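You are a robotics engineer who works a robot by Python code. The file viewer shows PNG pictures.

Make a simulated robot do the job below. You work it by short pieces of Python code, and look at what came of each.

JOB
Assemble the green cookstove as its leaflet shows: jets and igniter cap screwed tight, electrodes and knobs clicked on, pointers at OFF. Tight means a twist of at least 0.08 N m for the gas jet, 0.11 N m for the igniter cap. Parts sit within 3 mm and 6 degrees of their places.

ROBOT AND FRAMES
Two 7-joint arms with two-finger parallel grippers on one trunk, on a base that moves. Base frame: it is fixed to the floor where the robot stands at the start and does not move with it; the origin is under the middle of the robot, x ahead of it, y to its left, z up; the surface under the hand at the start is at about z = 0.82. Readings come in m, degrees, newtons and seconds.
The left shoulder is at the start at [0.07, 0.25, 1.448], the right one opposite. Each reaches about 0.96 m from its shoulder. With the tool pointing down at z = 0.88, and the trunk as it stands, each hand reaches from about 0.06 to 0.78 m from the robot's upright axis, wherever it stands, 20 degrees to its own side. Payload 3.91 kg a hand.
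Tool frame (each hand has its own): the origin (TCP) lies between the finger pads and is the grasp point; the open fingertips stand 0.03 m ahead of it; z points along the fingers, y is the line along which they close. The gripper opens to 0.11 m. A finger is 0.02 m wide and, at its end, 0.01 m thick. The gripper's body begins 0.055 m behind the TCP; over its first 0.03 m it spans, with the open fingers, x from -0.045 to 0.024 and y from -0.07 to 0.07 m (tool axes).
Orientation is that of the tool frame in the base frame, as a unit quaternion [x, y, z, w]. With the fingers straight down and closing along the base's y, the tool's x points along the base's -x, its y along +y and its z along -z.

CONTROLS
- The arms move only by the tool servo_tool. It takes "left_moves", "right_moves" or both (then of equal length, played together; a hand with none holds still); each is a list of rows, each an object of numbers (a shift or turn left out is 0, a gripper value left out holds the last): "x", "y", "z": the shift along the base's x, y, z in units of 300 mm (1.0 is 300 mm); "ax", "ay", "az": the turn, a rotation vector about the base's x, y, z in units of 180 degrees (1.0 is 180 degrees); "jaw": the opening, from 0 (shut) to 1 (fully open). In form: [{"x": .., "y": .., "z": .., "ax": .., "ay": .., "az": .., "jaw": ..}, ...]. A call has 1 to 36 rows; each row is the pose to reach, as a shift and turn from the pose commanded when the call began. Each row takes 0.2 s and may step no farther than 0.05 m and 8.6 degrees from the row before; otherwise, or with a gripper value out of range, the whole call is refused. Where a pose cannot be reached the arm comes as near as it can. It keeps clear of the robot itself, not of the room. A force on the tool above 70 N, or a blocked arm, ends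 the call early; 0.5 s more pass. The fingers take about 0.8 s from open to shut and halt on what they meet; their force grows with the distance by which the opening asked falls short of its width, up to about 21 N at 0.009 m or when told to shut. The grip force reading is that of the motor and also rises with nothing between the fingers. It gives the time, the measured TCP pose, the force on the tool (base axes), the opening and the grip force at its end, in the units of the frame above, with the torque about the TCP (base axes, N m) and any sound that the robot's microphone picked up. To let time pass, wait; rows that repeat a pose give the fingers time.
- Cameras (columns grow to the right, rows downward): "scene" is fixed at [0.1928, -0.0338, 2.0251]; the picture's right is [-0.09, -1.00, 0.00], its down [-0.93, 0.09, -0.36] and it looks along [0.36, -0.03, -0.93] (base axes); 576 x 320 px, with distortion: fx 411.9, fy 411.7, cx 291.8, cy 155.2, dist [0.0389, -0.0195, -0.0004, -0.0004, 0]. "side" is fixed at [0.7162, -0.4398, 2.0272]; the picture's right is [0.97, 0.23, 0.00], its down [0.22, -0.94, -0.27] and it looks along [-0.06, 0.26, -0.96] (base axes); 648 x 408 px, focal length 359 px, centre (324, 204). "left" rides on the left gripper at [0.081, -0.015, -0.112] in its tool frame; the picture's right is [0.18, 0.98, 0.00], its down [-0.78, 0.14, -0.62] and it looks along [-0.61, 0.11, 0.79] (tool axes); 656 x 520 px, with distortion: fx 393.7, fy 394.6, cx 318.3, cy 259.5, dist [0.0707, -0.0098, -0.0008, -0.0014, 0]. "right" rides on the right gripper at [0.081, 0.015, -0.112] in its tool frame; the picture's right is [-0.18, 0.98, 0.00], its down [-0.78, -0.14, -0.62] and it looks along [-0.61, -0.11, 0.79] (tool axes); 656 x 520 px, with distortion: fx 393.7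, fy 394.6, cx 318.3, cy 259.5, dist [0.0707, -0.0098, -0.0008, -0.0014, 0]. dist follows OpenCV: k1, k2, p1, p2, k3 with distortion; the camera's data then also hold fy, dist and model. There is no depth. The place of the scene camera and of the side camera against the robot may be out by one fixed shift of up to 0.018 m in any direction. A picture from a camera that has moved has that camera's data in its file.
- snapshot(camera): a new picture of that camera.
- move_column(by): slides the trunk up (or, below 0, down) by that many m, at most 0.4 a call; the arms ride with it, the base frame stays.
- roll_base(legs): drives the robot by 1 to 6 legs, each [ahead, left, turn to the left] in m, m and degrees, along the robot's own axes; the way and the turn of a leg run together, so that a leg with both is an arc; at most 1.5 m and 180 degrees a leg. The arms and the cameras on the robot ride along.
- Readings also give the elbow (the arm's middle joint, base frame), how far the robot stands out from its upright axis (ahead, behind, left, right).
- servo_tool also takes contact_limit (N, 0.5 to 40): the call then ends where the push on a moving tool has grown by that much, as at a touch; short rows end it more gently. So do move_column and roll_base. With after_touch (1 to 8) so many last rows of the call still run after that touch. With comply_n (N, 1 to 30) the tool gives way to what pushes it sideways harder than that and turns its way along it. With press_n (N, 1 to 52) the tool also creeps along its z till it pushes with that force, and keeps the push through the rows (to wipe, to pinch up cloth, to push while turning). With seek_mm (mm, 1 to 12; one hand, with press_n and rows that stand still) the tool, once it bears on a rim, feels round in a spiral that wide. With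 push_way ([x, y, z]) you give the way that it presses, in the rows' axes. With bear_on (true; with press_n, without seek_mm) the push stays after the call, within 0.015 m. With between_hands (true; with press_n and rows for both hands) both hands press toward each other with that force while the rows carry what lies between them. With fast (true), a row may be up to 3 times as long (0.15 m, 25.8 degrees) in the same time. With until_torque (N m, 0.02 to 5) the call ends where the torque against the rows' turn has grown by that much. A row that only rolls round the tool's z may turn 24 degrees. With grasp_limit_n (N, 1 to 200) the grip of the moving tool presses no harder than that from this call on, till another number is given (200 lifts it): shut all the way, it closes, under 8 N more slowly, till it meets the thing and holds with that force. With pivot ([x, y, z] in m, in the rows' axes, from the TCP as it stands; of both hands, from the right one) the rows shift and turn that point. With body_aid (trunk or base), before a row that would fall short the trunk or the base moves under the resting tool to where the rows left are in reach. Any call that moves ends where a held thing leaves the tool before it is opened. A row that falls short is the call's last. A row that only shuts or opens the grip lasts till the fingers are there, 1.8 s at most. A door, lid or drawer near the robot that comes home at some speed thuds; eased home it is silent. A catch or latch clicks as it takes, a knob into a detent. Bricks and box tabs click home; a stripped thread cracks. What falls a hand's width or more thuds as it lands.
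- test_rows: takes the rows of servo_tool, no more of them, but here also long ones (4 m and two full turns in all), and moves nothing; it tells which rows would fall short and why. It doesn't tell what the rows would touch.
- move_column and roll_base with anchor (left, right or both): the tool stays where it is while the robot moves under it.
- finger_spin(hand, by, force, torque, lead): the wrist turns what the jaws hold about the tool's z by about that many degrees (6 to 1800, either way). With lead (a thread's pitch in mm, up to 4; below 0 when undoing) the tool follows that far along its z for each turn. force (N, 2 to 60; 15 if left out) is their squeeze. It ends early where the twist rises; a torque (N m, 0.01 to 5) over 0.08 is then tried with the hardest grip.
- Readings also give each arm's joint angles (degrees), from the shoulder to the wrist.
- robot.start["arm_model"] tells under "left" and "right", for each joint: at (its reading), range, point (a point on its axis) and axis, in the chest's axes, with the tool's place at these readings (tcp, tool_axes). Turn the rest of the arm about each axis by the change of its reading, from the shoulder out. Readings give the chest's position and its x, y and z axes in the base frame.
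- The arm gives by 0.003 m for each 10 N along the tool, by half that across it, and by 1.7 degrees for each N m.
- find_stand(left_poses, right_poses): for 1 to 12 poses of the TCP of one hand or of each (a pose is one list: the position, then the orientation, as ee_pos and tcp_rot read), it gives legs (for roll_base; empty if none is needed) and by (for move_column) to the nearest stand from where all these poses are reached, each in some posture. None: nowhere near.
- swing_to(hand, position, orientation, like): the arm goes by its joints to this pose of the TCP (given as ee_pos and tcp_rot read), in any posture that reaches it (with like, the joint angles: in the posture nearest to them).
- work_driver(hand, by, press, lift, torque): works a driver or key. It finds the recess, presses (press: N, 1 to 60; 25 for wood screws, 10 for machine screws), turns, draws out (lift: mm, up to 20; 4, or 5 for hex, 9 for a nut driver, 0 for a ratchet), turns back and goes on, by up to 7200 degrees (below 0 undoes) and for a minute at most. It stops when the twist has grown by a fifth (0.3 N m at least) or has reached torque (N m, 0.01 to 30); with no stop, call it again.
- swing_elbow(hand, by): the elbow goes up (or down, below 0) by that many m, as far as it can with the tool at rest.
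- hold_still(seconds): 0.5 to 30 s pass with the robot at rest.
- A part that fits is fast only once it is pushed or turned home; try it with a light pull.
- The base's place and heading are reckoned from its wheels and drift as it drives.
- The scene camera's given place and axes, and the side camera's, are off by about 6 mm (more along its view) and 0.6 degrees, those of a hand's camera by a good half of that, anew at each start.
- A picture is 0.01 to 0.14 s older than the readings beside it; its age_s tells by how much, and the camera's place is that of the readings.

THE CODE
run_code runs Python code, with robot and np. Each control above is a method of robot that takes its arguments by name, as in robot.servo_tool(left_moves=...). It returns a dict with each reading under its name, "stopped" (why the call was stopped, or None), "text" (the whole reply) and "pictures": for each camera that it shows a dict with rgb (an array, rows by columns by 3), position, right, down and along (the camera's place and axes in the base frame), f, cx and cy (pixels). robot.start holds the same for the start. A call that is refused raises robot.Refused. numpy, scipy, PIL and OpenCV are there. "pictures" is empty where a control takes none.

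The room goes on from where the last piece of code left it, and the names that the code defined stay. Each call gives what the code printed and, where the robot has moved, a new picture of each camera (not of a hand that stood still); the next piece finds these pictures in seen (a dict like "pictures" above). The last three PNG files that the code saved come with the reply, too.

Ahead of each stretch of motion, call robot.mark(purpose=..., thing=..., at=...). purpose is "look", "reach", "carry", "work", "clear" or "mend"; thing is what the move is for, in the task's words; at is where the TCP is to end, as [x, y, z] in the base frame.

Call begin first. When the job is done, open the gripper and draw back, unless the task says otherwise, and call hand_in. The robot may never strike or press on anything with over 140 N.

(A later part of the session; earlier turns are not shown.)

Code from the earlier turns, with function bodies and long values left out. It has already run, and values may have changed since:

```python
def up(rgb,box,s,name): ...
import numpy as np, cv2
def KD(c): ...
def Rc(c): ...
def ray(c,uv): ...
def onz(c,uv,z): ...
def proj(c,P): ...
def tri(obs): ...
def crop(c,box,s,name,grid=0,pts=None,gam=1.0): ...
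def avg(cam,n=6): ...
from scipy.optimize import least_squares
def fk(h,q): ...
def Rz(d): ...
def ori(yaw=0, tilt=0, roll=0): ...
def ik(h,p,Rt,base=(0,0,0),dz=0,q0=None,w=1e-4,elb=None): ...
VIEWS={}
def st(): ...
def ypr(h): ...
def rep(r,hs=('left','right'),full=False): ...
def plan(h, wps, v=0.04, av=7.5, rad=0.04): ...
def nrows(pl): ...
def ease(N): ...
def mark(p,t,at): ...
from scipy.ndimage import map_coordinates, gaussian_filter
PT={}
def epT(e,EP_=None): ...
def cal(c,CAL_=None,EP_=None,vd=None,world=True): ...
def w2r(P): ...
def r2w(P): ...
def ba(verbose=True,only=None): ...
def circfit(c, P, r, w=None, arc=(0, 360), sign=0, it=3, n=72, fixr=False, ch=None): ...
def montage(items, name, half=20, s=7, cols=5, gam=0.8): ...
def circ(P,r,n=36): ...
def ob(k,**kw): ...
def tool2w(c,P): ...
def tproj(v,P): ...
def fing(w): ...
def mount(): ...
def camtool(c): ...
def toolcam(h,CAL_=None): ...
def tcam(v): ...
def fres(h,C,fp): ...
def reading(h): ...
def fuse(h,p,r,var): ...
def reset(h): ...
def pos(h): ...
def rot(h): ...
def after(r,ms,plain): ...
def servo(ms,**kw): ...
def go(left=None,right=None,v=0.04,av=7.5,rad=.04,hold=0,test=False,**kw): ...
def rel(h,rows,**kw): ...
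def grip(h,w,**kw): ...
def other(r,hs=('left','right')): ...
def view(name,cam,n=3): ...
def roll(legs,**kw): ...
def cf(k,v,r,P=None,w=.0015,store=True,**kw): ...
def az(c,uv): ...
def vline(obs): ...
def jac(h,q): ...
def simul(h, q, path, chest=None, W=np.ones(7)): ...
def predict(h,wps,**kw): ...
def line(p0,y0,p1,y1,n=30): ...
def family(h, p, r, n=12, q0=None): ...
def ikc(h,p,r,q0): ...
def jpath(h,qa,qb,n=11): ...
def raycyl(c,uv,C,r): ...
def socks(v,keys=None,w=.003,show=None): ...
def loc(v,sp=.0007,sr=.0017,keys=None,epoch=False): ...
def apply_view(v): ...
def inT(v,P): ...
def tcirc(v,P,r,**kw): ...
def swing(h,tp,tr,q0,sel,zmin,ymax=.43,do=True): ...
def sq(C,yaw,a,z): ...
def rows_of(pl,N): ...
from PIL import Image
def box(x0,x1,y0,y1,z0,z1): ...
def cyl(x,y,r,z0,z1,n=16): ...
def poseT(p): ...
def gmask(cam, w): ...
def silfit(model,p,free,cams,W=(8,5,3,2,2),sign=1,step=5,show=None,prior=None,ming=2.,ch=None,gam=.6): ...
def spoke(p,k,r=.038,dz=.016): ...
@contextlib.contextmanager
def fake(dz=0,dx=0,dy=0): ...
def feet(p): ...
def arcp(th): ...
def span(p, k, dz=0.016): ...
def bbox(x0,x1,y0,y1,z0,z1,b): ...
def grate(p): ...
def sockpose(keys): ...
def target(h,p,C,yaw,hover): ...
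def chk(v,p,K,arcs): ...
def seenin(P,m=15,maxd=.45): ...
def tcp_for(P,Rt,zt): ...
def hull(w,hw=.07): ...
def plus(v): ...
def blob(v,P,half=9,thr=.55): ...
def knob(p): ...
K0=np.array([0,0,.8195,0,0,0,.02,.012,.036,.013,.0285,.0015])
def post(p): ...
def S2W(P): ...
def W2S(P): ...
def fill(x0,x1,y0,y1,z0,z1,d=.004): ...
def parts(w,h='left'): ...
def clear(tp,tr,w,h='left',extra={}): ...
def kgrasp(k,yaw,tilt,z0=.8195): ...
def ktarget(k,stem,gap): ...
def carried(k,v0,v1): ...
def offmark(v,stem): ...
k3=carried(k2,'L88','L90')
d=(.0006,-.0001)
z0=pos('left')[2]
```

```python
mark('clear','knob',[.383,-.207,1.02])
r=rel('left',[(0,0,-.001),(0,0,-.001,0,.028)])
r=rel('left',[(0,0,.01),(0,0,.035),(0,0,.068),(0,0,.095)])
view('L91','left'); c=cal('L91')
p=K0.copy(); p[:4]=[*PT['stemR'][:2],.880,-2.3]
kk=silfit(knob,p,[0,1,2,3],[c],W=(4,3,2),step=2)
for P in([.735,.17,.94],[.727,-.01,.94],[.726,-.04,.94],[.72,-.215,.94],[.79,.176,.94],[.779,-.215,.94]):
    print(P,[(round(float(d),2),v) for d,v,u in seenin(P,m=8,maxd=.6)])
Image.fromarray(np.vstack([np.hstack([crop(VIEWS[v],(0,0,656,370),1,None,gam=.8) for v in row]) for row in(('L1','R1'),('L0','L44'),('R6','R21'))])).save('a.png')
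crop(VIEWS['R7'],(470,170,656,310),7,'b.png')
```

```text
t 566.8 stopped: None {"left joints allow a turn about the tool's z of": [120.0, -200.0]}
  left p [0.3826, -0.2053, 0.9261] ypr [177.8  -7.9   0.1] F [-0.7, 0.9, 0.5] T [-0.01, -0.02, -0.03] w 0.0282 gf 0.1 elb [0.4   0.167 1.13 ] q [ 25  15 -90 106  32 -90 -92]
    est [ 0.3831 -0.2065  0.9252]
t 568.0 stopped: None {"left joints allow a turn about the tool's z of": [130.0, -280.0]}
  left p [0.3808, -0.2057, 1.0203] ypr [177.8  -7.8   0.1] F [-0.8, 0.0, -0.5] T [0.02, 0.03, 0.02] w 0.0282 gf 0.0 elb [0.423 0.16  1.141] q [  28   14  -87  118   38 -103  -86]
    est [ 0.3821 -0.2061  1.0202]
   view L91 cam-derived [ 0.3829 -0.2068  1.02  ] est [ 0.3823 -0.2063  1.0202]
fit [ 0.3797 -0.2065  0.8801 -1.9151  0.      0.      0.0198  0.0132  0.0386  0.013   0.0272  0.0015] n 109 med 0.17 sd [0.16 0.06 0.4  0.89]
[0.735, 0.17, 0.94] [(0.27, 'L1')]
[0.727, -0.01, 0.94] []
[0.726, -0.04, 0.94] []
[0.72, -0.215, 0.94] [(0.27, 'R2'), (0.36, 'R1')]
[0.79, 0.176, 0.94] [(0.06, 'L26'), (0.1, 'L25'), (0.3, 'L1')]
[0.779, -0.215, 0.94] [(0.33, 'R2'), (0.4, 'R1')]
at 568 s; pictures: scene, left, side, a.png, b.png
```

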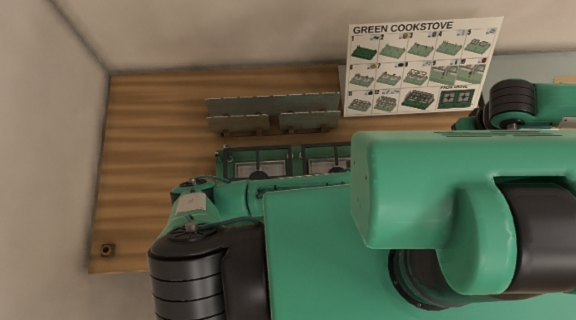

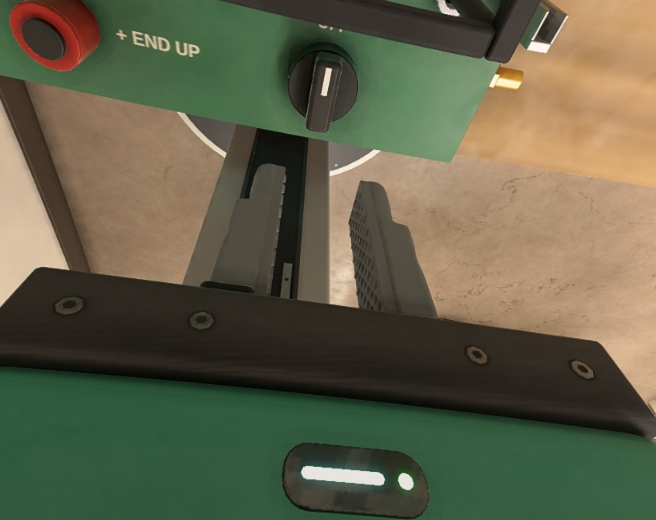

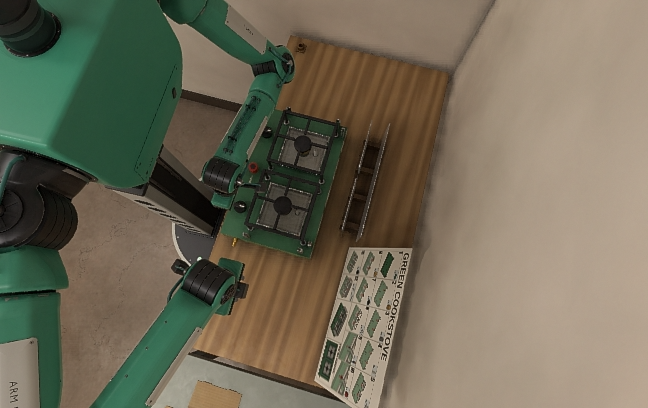

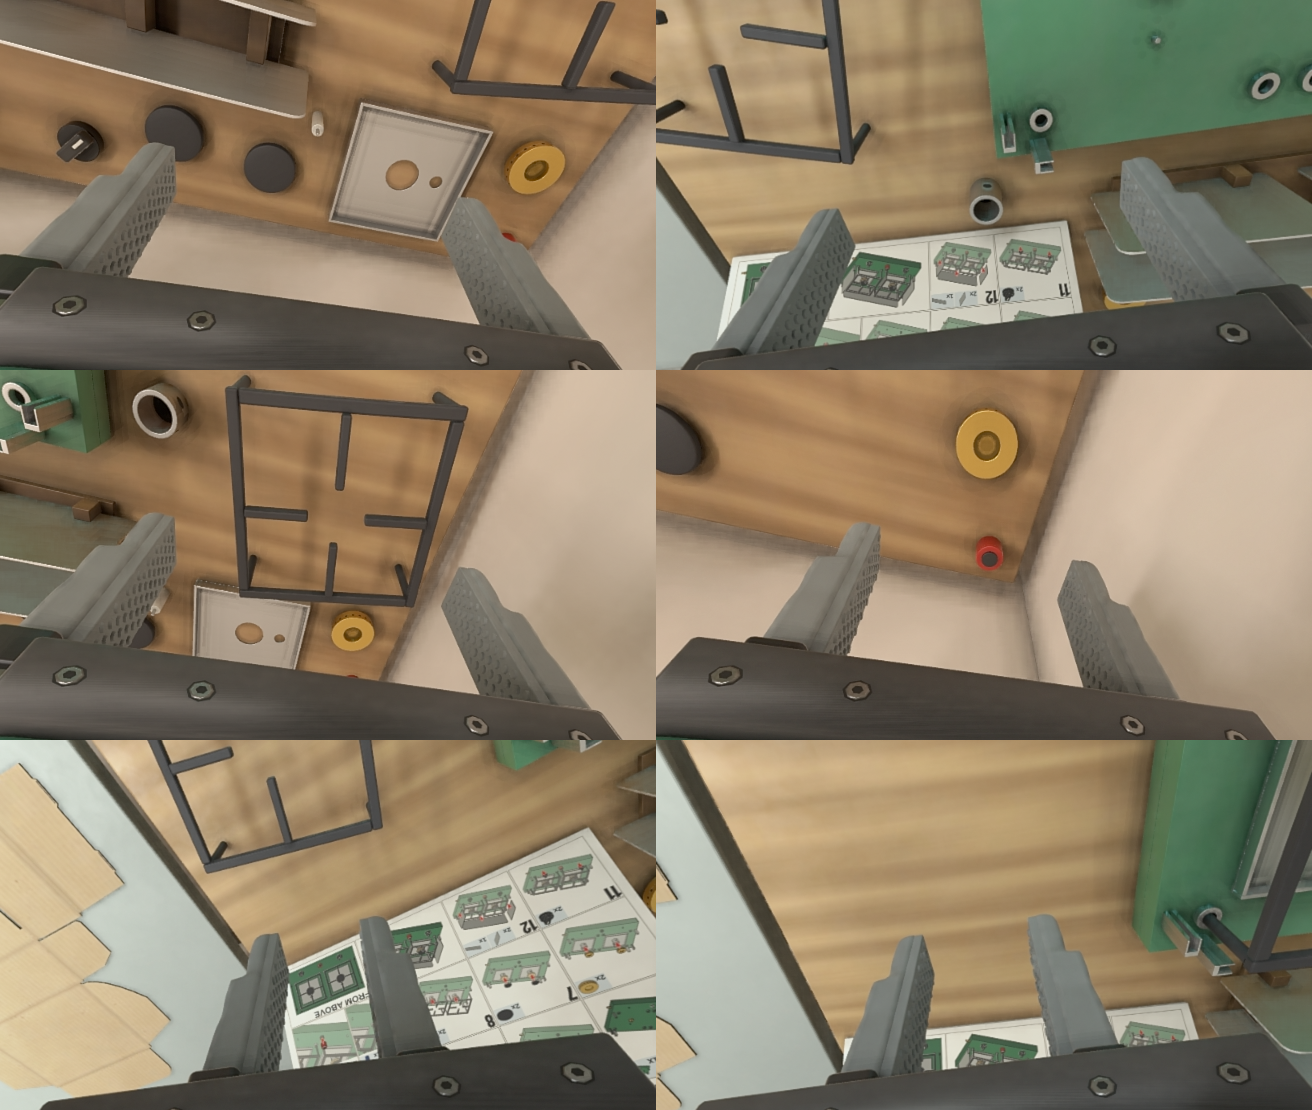

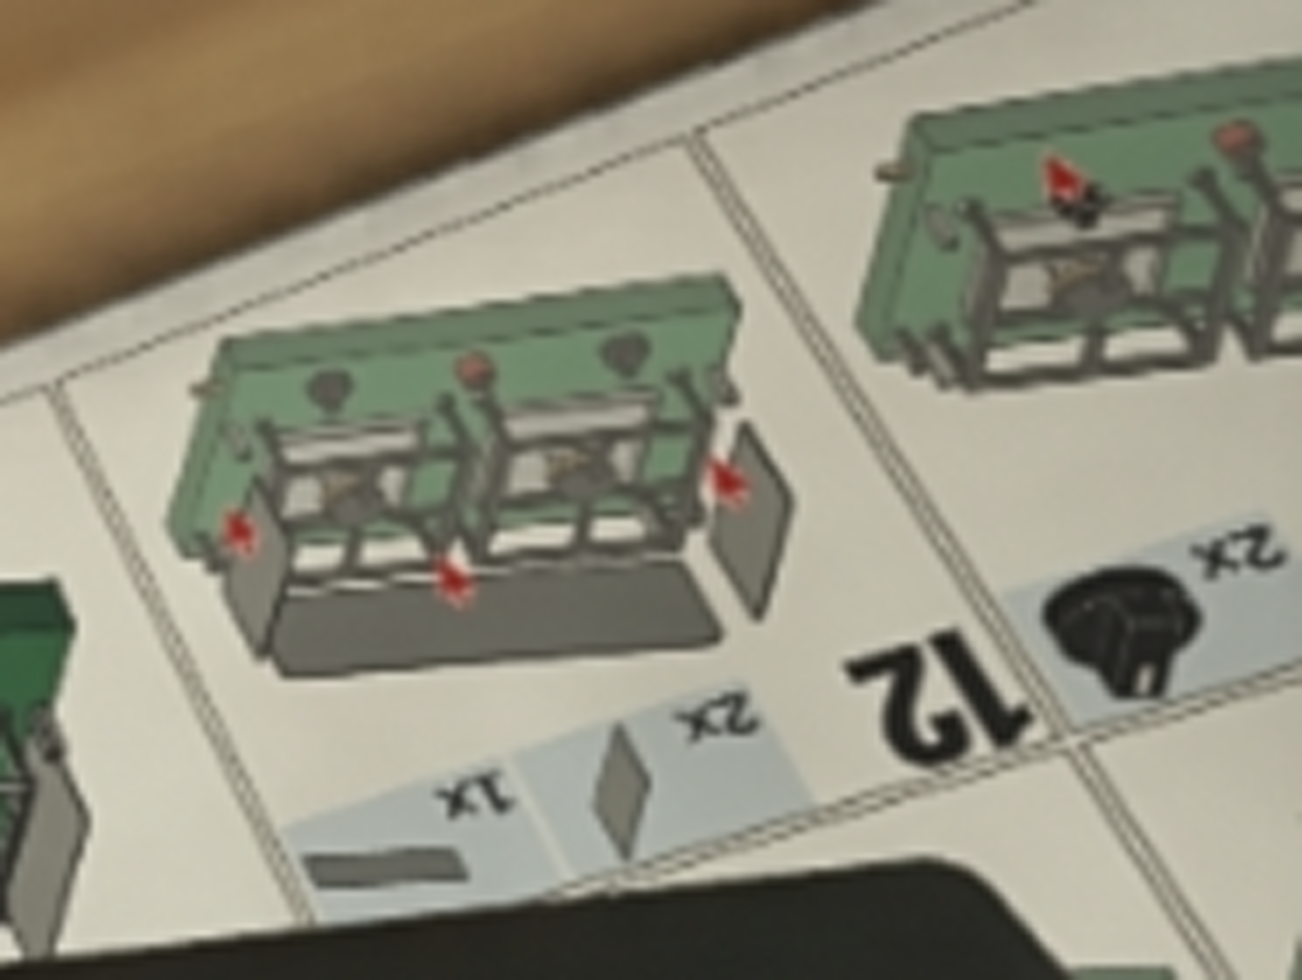

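```python
view('R22','right'); view('S1','scene')
a=crop(VIEWS['R22'],(510,170,656,310),5,None,grid=10,gam=.75); b=crop(VIEWS['L1'],(200,0,346,140),5,None,grid=10,gam=.75)
Image.fromarray(np.hstack([a,b])).save('a.png')
Image.fromarray(np.vstack([crop(VIEWS['R2'],(300,0,656,200),3.6,None,grid=20,gam=.75),crop(VIEWS['R1'],(300,140,656,320),3.6,None,grid=20,gam=.75)])).save('b.png')
crop(VIEWS['S1'],(195,80,355,150),8,'c.png',grid=10,gam=.75)
```

```text
view R22 cam-derived [ 0.5012 -0.4507  1.159 ] est [ 0.5017 -0.4505  1.1589]
at 568 s; pictures: a.png, b.png, c.png
```

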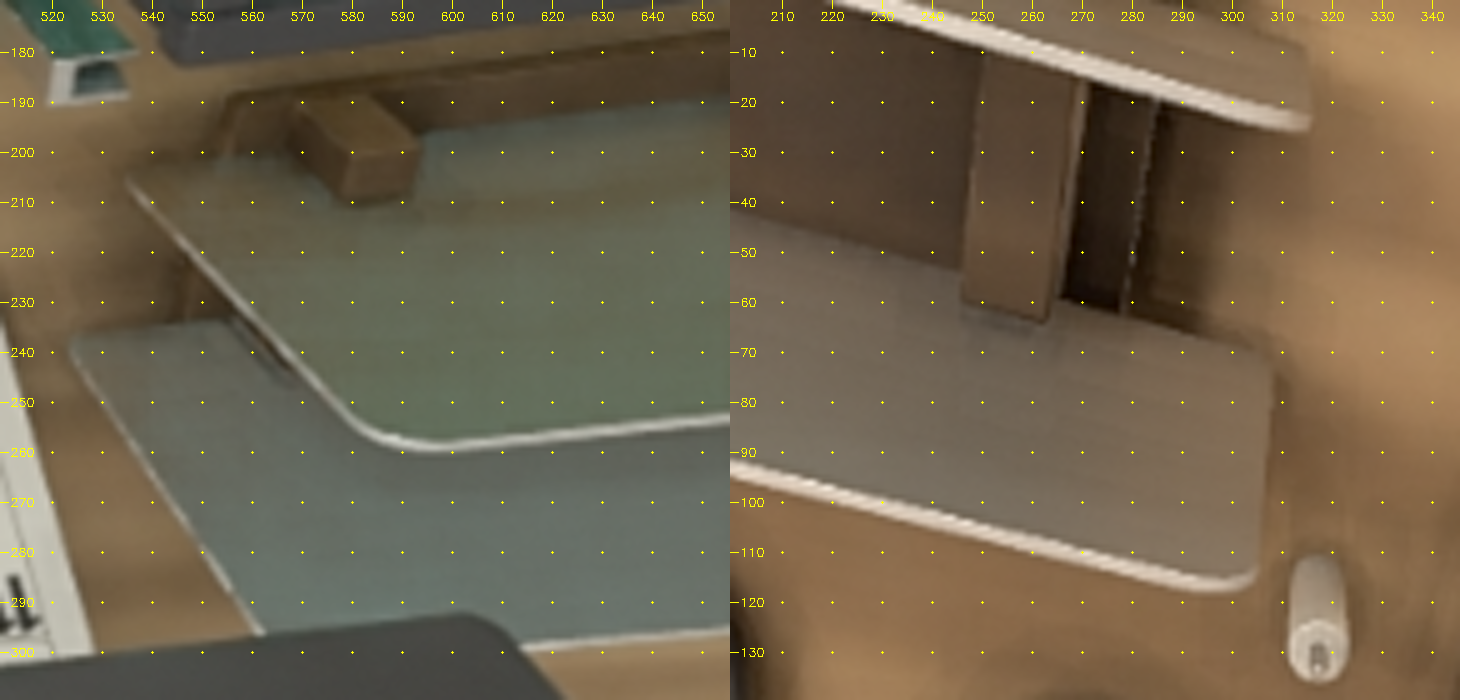

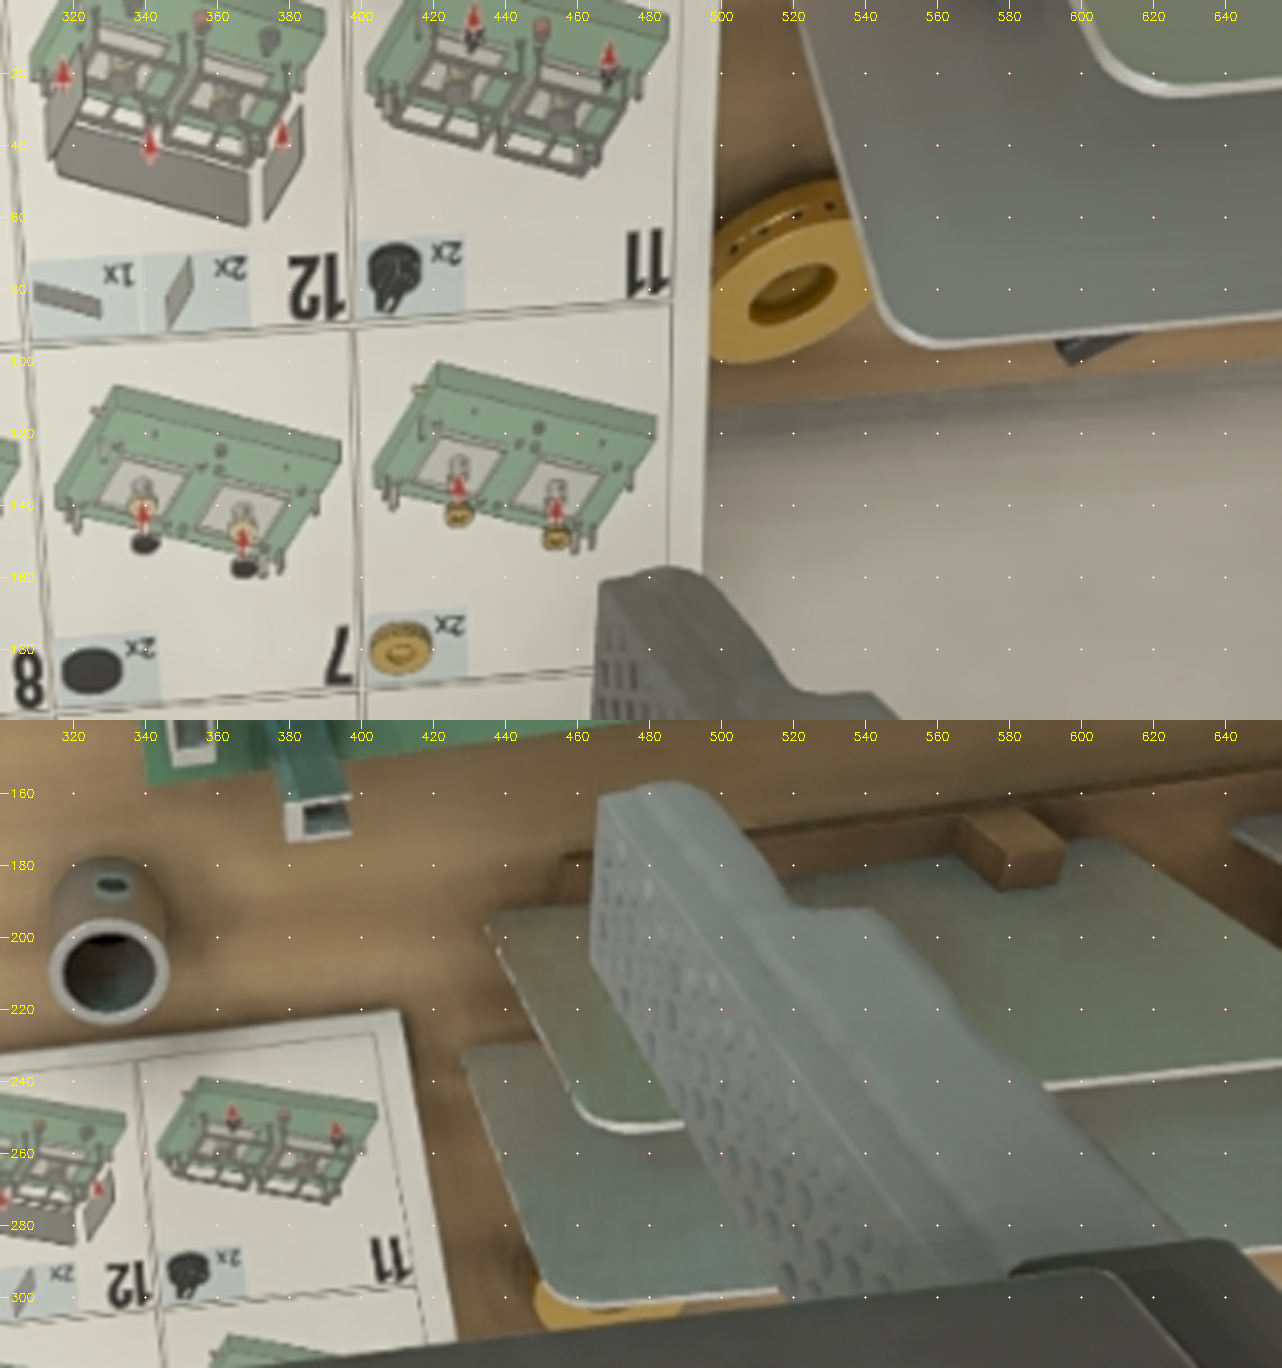

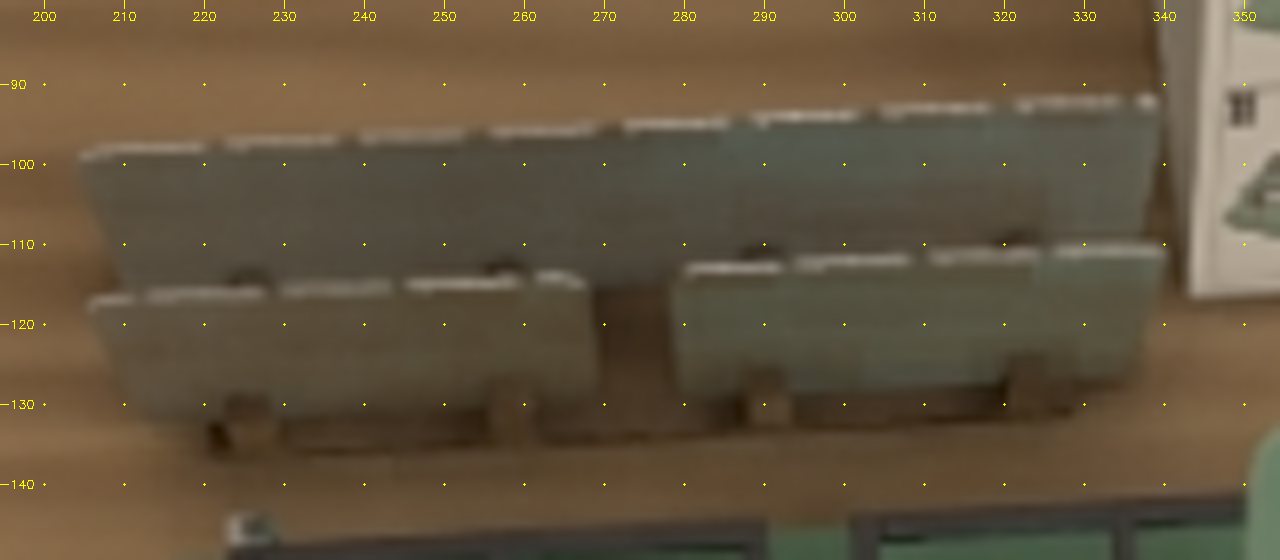

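```python
code='''
def plate(p):
    L,H,t,rt,cb=p[6:11]; M,T=poseT(p); a=np.radians(np.linspace(0,90,5))
    half=[(L/2-cb,0),(L/2,cb)]+[(L/2-rt+rt*np.cos(x),H-rt+rt*np.sin(x)) for x in a]
    V=np.array([[s*x,y,z] for x,z in half for s in(1,-1) for y in(-t/2,t/2)])
    return [V@M.T+T]
'''
exec(code); open('lib.py','a').write(code)
for nm,obs in {'back R bottom':[('R1',(428,232)),('R22',(523,238))],'back L bottom':[('L1',(308,71))],'sideR R bottom':[('R1',(434,195)),('R22',(535,205))],'sideR L bottom':[('R1',(606,172))],'sideL R bottom':[('R1',(641,169))]}.items():
    print(nm,[onz(cal(v),u,.828) for v,u in obs])
P0=np.array([0,0,.8255,87.7,0,0,.18,.12,.003,.012,.004])
pb=P0.copy(); pb[:2]=[.785,-.02]; pb[6]=.40
kw=dict(ch=[1,0,-1],gam=1,ming=2.5,step=3)
pb=silfit(plate,pb,[0,1,3,5,7],[cal(v) for v in('R1','R22','L1','R2')],W=(10,7,5),**kw)
pb=silfit(plate,pb,[0,1,2,3,5,6,7],[cal(v) for v in('R1','R22','L1','R2')],W=(4,3,2),show='a.png',**kw)
```

```text
back R bottom [array([ 0.7725, -0.2239,  0.828 ]), array([ 0.7737, -0.2243,  0.828 ])]
back L bottom [array([0.7858, 0.1746, 0.828 ])]
sideR R bottom [array([ 0.7224, -0.217 ,  0.828 ]), array([ 0.7239, -0.2166,  0.828 ])]
sideR L bottom [array([ 0.7281, -0.0388,  0.828 ])]
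sideL R bottom [array([ 0.7313, -0.005 ,  0.828 ])]
fit [ 0.7836 -0.0254  0.8255 87.7101  0.     -0.9881  0.4     0.126   0.003   0.012   0.004 ] n 233 med 0.36 sd [0.13 0.11 0.06 0.16 0.21]
fit [ 0.7843 -0.0252  0.8235 87.6507  0.     -1.3215  0.3996  0.1282  0.003   0.012   0.004 ] n 197 med 0.14 sd [0.25 0.14 0.65 0.07 0.21 0.29 0.65]
at 568 s; pictures: a.png
```

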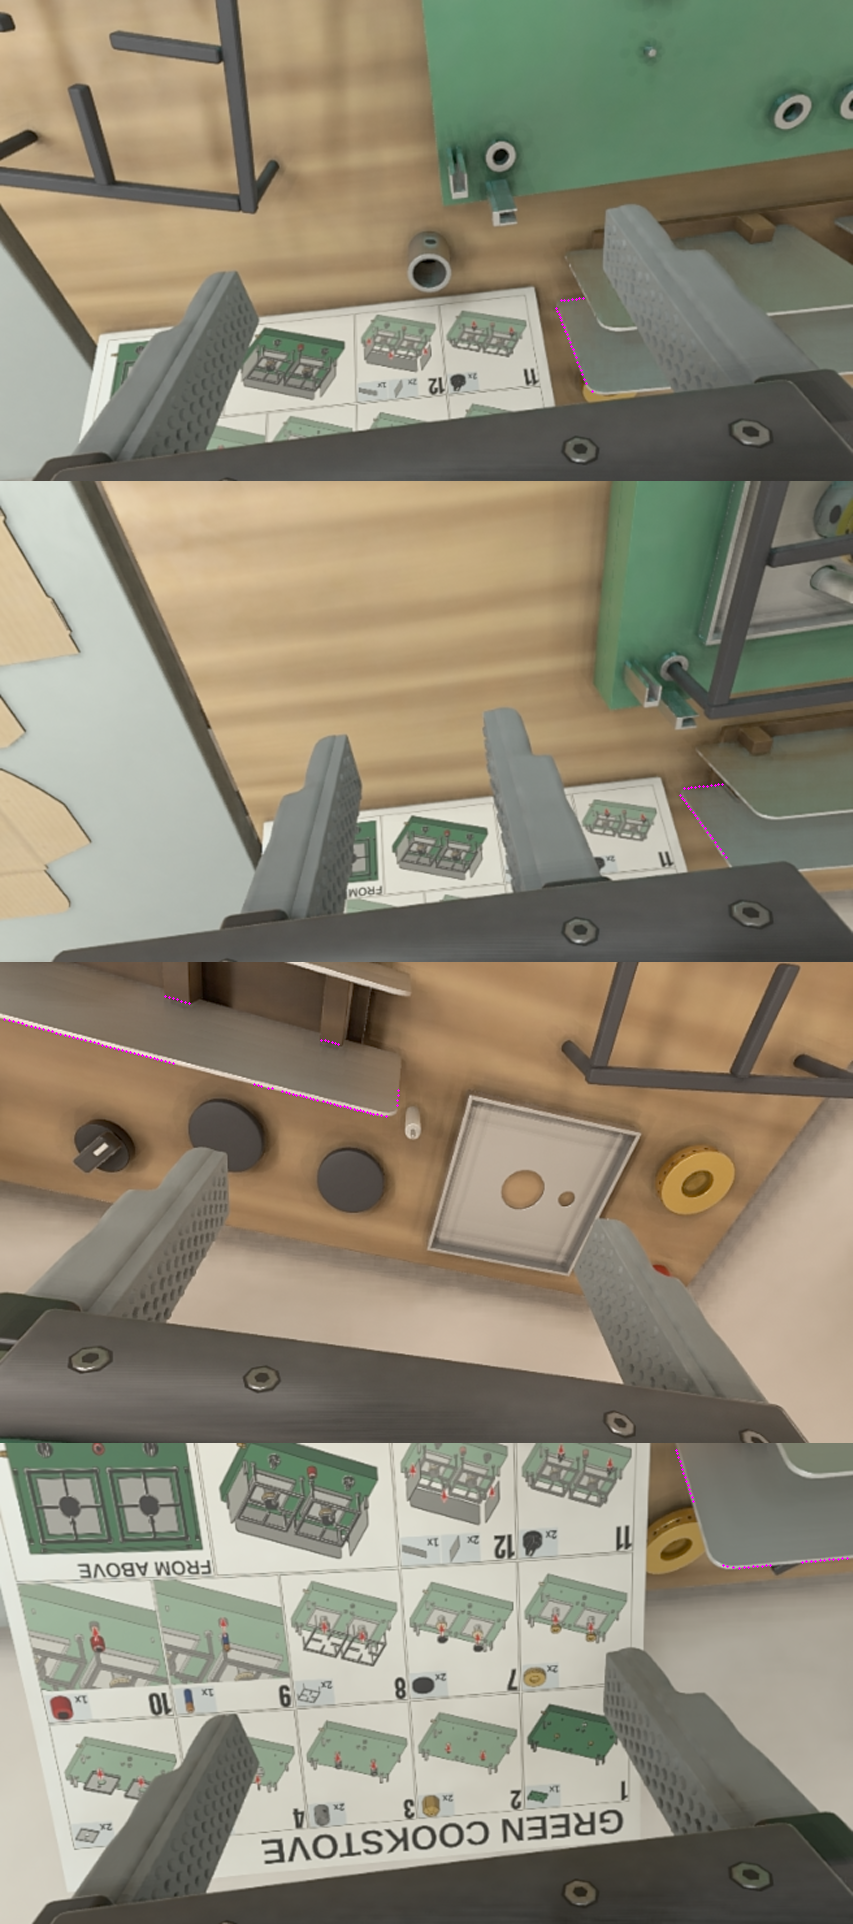

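```python
pr=P0.copy(); pr[:3]=[.7295,-.1272,.8245]; pr[6:8]=[.1795,.1265]
pl=pr.copy(); pl[:2]=[.738,.0858]
Rs=ori(-92.3)
wl=[([.50,-.08,1.06],ori(-150,3),None),([pl[0],pl[1],1.03],Rs,.03)]
wr=[([.62,-.30,1.13],ori(-45),None),([pr[0],pr[1],1.03],Rs,.03)]
o=predict('left',wl); o2=predict('right',wr); t=go(left=wl,right=wr,test=True); assert 'every row' in t
mark('reach','side shield',[pr[0],pr[1],.946])
go(left=wl,right=wr)
view('L92','left'); view('R23','right')
Image.fromarray(np.vstack([crop(cal(v),(100,0,556,330),2.5,None,pts=proj(cal(v),np.vstack([plate(q)[0] for q in(pr,pl,pb)]))) for v in('L92','R23')])).save('a.png')
```

```text
pred q [ 34.  35. -47.  91.  47. -93. -55.] elbow [0.435 0.3   1.217] max y 0.310 min z 1.141 err 0.0000
pred q [  64.    9.  -94.   76. -113.   77.  -17.] elbow [ 0.596 -0.46   1.312] max y -0.460 min z 1.312 err 0.0000
14 every row is in reach
t 571.9 stopped: None {"left joints allow a turn about the tool's z of": [130.0, -250.0], "right joints allow a turn about the tool's z of": [210.0, -160.0]}
  left p [0.7397, 0.0858, 1.0287] ypr [-92.3  -0.2  -0.2] F [-0.6, 0.0, 0.3] T [0.02, -0.01, -0.01] w 0.0303 gf 0.1 elb [0.436 0.302 1.213] q [ 34  35 -47  92  47 -93 -55]
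  right p [0.7299, -0.1285, 1.0317] ypr [-92.3  -0.3   0. ] F [-0.4, 0.6, 0.2] T [0.0, -0.03, -0.04] w 0.0298 gf 0.0 elb [ 0.596 -0.465  1.312] q [  64   10  -94   78 -114   78  -16]
    est [0.7396 0.0858 1.0288]
    est [ 0.7299 -0.1284  1.0316]
   view L92 cam-derived [0.7405 0.0868 1.0287] est [0.7401 0.0863 1.0287]
   view R23 cam-derived [ 0.7292 -0.1276  1.0326] est [ 0.7296 -0.128   1.0321]
at 572 s; pictures: scene, right, left, side, a.png
```

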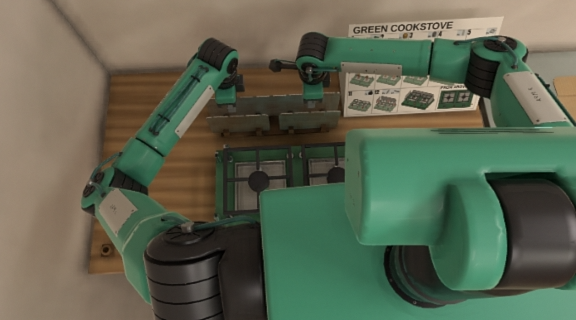

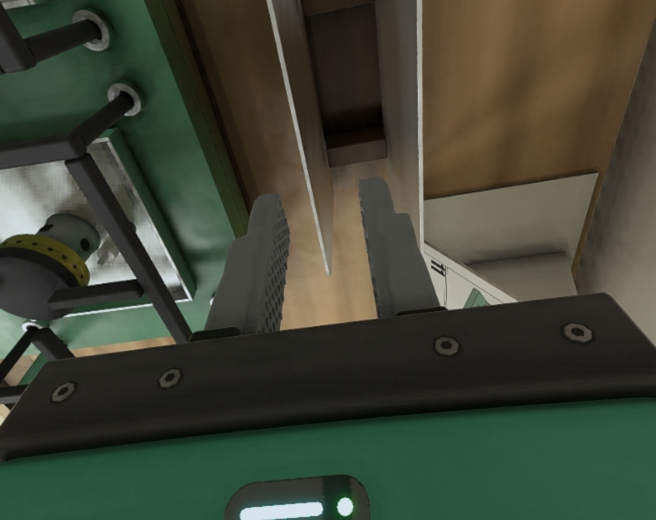

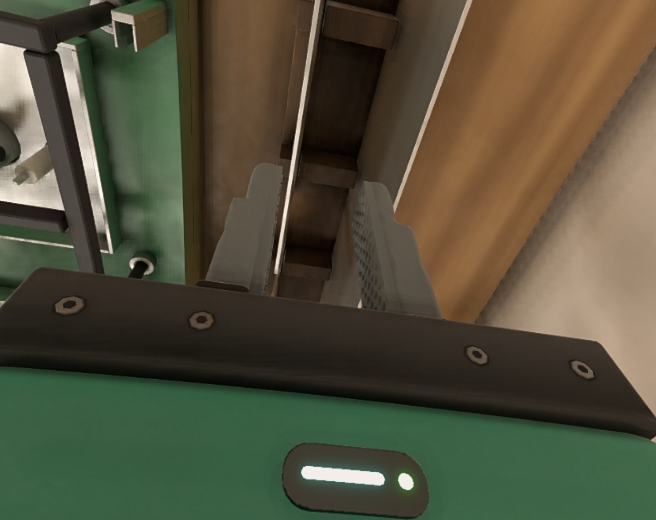

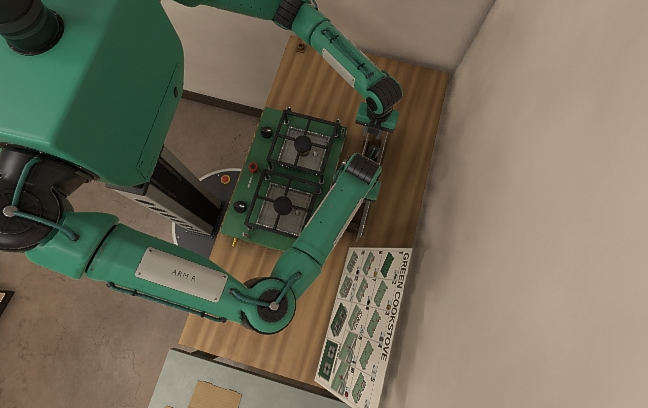

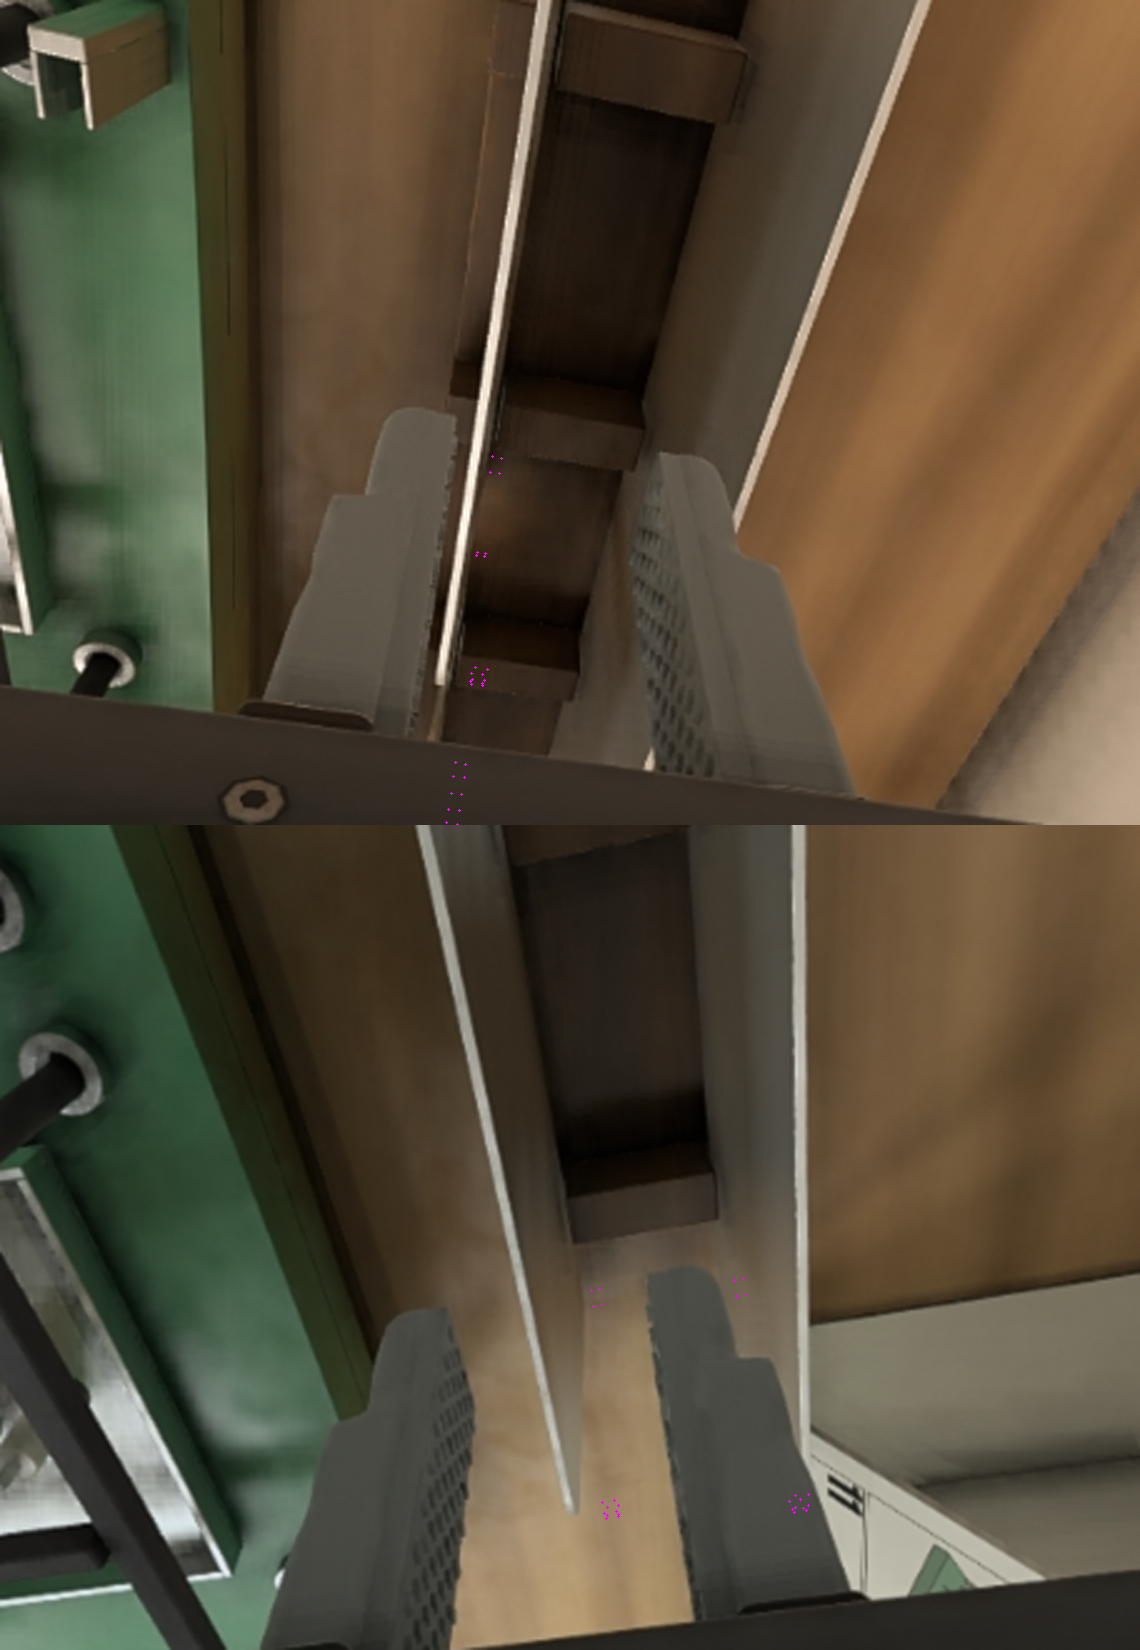

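```python
code='''
def outline(p,n=60):
    L,H,t,rt,cb=p[6:11]; M,T=poseT(p); a=np.radians(np.linspace(0,90,7)); z=np.linspace(.02,H-rt,n//2)
    side=np.c_[np.full(len(z),L/2),z,np.ones(len(z)),0*z]; arc=np.c_[L/2-rt+rt*np.cos(a),H-rt+rt*np.sin(a),np.cos(a),np.sin(a)]
    x=np.linspace(L/2-rt,0,n); top=np.c_[x,np.full(n,H),0*x,np.ones(n)]
    h=np.vstack([side,arc,top]); O=np.vstack([h,(h*[-1,1,-1,1])[::-1]])
    P=np.c_[O[:,0],0*O[:,0],O[:,1]]; Nn=np.c_[O[:,2],0*O[:,0],O[:,3]]; Tg=np.c_[-O[:,3],0*O[:,0],O[:,2]]
    return P@M.T+T,Nn@M.T,Tg@M.T
def ridgefit(p,free,cams,W=(8,5,3,2),show=None,prior=None,minr=12):
    p=np.array(p,float); free=list(free); sc=np.array([1e-3]*3+[.5]*3+[1e-3]*(len(p)-6))[free]; p00=p.copy()
    for w in W:
        P,Nn,Tg=outline(p); data=[]
        for c in cams:
            img=np.asarray(c['rgb'],np.float32)[...,2]; H_,W_=img.shape; D=c['position']-P; dist=np.linalg.norm(D,axis=1); Q=-D@Rc(c).T
            ok=((D*Nn).sum(1)/dist>.15)&(Q[:,2]>.04)&(np.abs(Q[:,:2]/Q[:,2:]).max(1)<1); I=np.where(ok)[0]
            if not len(I): data.append(None); continue
            U=proj(c,P[I]); d=proj(c,P[I]+Tg[I]*.001)-U; ln=np.linalg.norm(d,axis=1); n=np.c_[-d[:,1],d[:,0]]/ln[:,None]
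            m=gmask(c['cam'],c.get('w',.11)) if c['cam'] in('left','right') else np.zeros(img.shape,np.uint8)
            ok=(U[:,0]>2)&(U[:,0]<W_-3)&(U[:,1]>2)&(U[:,1]<H_-3)&(ln>.2*c['f']*.001/dist[I]); ok[ok]=m[U[ok,1].astype(int),U[ok,0].astype(int)]==0
            I,U,n=I[ok],U[ok],n[ok]
            if not len(I): data.append(None); continue
            hw=np.maximum(1.2,.5*p[8]*c['f']/dist[I]); ts=np.arange(-w,w+.01,.1); g=lambda o:map_coordinates(img,[(U[:,1,None]+n[:,1,None]*(ts+o[:,None])),(U[:,0,None]+n[:,0,None]*(ts+o[:,None]))],order=1,mode='nearest')
            a=g(-hw*.5)-g(-hw*1.5); b=g(hw*.5)-g(hw*1.5); S=np.sqrt(np.clip(a,0,None)*np.clip(b,0,None)); j=S.argmax(1); ok=(S.max(1)>minr)&(j>0)&(j<len(ts)-1)
            data.append((I[ok],n[ok],(U+n*ts[j][:,None])[ok]) if ok.any() else None)
        def fun(x):
            q=p.copy(); q[free]=x; P=outline(q)[0]
            r=[((proj(c,P[d[0]])-d[2])*d[1]).sum(1) for c,d in zip(cams,data) if d is not None]+[(x-p00[free])/sc*.05]
            if prior is not None: r.append(prior(q))
            return np.concatenate(r)
        s=least_squares(fun,p[free],x_scale=sc,loss='cauchy',f_scale=max(.5,w/4)); p[free]=s.x
    cov=np.linalg.pinv(s.jac.T@s.jac); M,T=poseT(p); print('fit',np.round(p,4),'top',np.round(T+M@[0,0,p[7]],4),'n',[0 if d is None else len(d[0]) for d in data],'med %.2f'%np.median(np.abs(s.fun)),'sd',np.round(np.sqrt(np.diag(cov))*.5/sc,2))
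    if show:
        ims=[crop(c,(0,0,656,350),1.1 if len(cams)>2 else 2,None,pts=proj(c,outline(p)[0][::2]),gam=.8) for c in cams]
        if len(cams)>2:
            if len(ims)%2: ims.append(0*ims[0])
            ims=[np.hstack(ims[i:i+2]) for i in range(0,len(ims),2)]
        Image.fromarray(np.vstack(ims)).save(show)
    return p
'''
exec(code); open('lib.py','a').write(code)
pr[0]=.7255; pr[5]=-2.5; pl[0]=.734; pl[5]=-2.5
print(poseT(pr)[0]@[0,0,.1265])
if (poseT(pr)[0]@[0,0,1])[0]>0: pr[5]=pl[5]=2.5
pr=ridgefit(pr,[0,1,3,5,7],[cal(v) for v in('R23','R22','R1','R2','R21')],W=(10,6,4))
pr=ridgefit(pr,[0,1,3,5,7,9],[cal(v) for v in('R23','R22','R1','R2','R21')],W=(3,2),show='a.png')
pl[7]=pr[7]; pl[9]=pr[9]
pl=ridgefit(pl,[0,1,3,5],[cal(v) for v in('L92','L1','L0')],W=(10,6,4,2),show='b.png')
pb=ridgefit(pb,[0,1,3,5,7],[cal(v) for v in('L92','L1','R23','R1','R2','R22')],W=(5,3,2),show='c.png')
```

```text
[-0.0055  0.0002  0.1264]
fit [ 0.7254 -0.1288  0.8245 87.6033  0.     -2.6754  0.1795  0.1249  0.003   0.012   0.004 ] top [ 0.7196 -0.1286  0.9492] n [112, 72, 54, 21, 22] med 0.34 sd [0.67 0.26 0.07 0.61 0.11]
fit [ 0.7263 -0.1283  0.8245 87.5153  0.     -3.071   0.1795  0.1249  0.003   0.0066  0.004 ] top [ 0.7196 -0.128   0.9492] n [106, 73, 56, 21, 21] med 0.20 sd [0.65 0.22 0.08 0.59 0.14 0.99]
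fit [ 0.7408  0.0422  0.8245 87.7963  0.     -6.4582  0.1795  0.1249  0.003   0.0066  0.004 ] top [0.7268 0.0428 0.9486] n [108, 11, 15] med 0.16 sd [1.99 0.36 0.1  1.83]
fit [ 0.7787 -0.0272  0.8235 87.7845  0.      1.6795  0.3996  0.1273  0.003   0.012   0.004 ] top [ 0.7824 -0.0274  0.9508] n [28, 64, 34, 17, 54, 25] med 0.29 sd [0.54 0.18 0.04 0.48 0.14]
at 572 s; pictures: a.png, b.png, c.png
```

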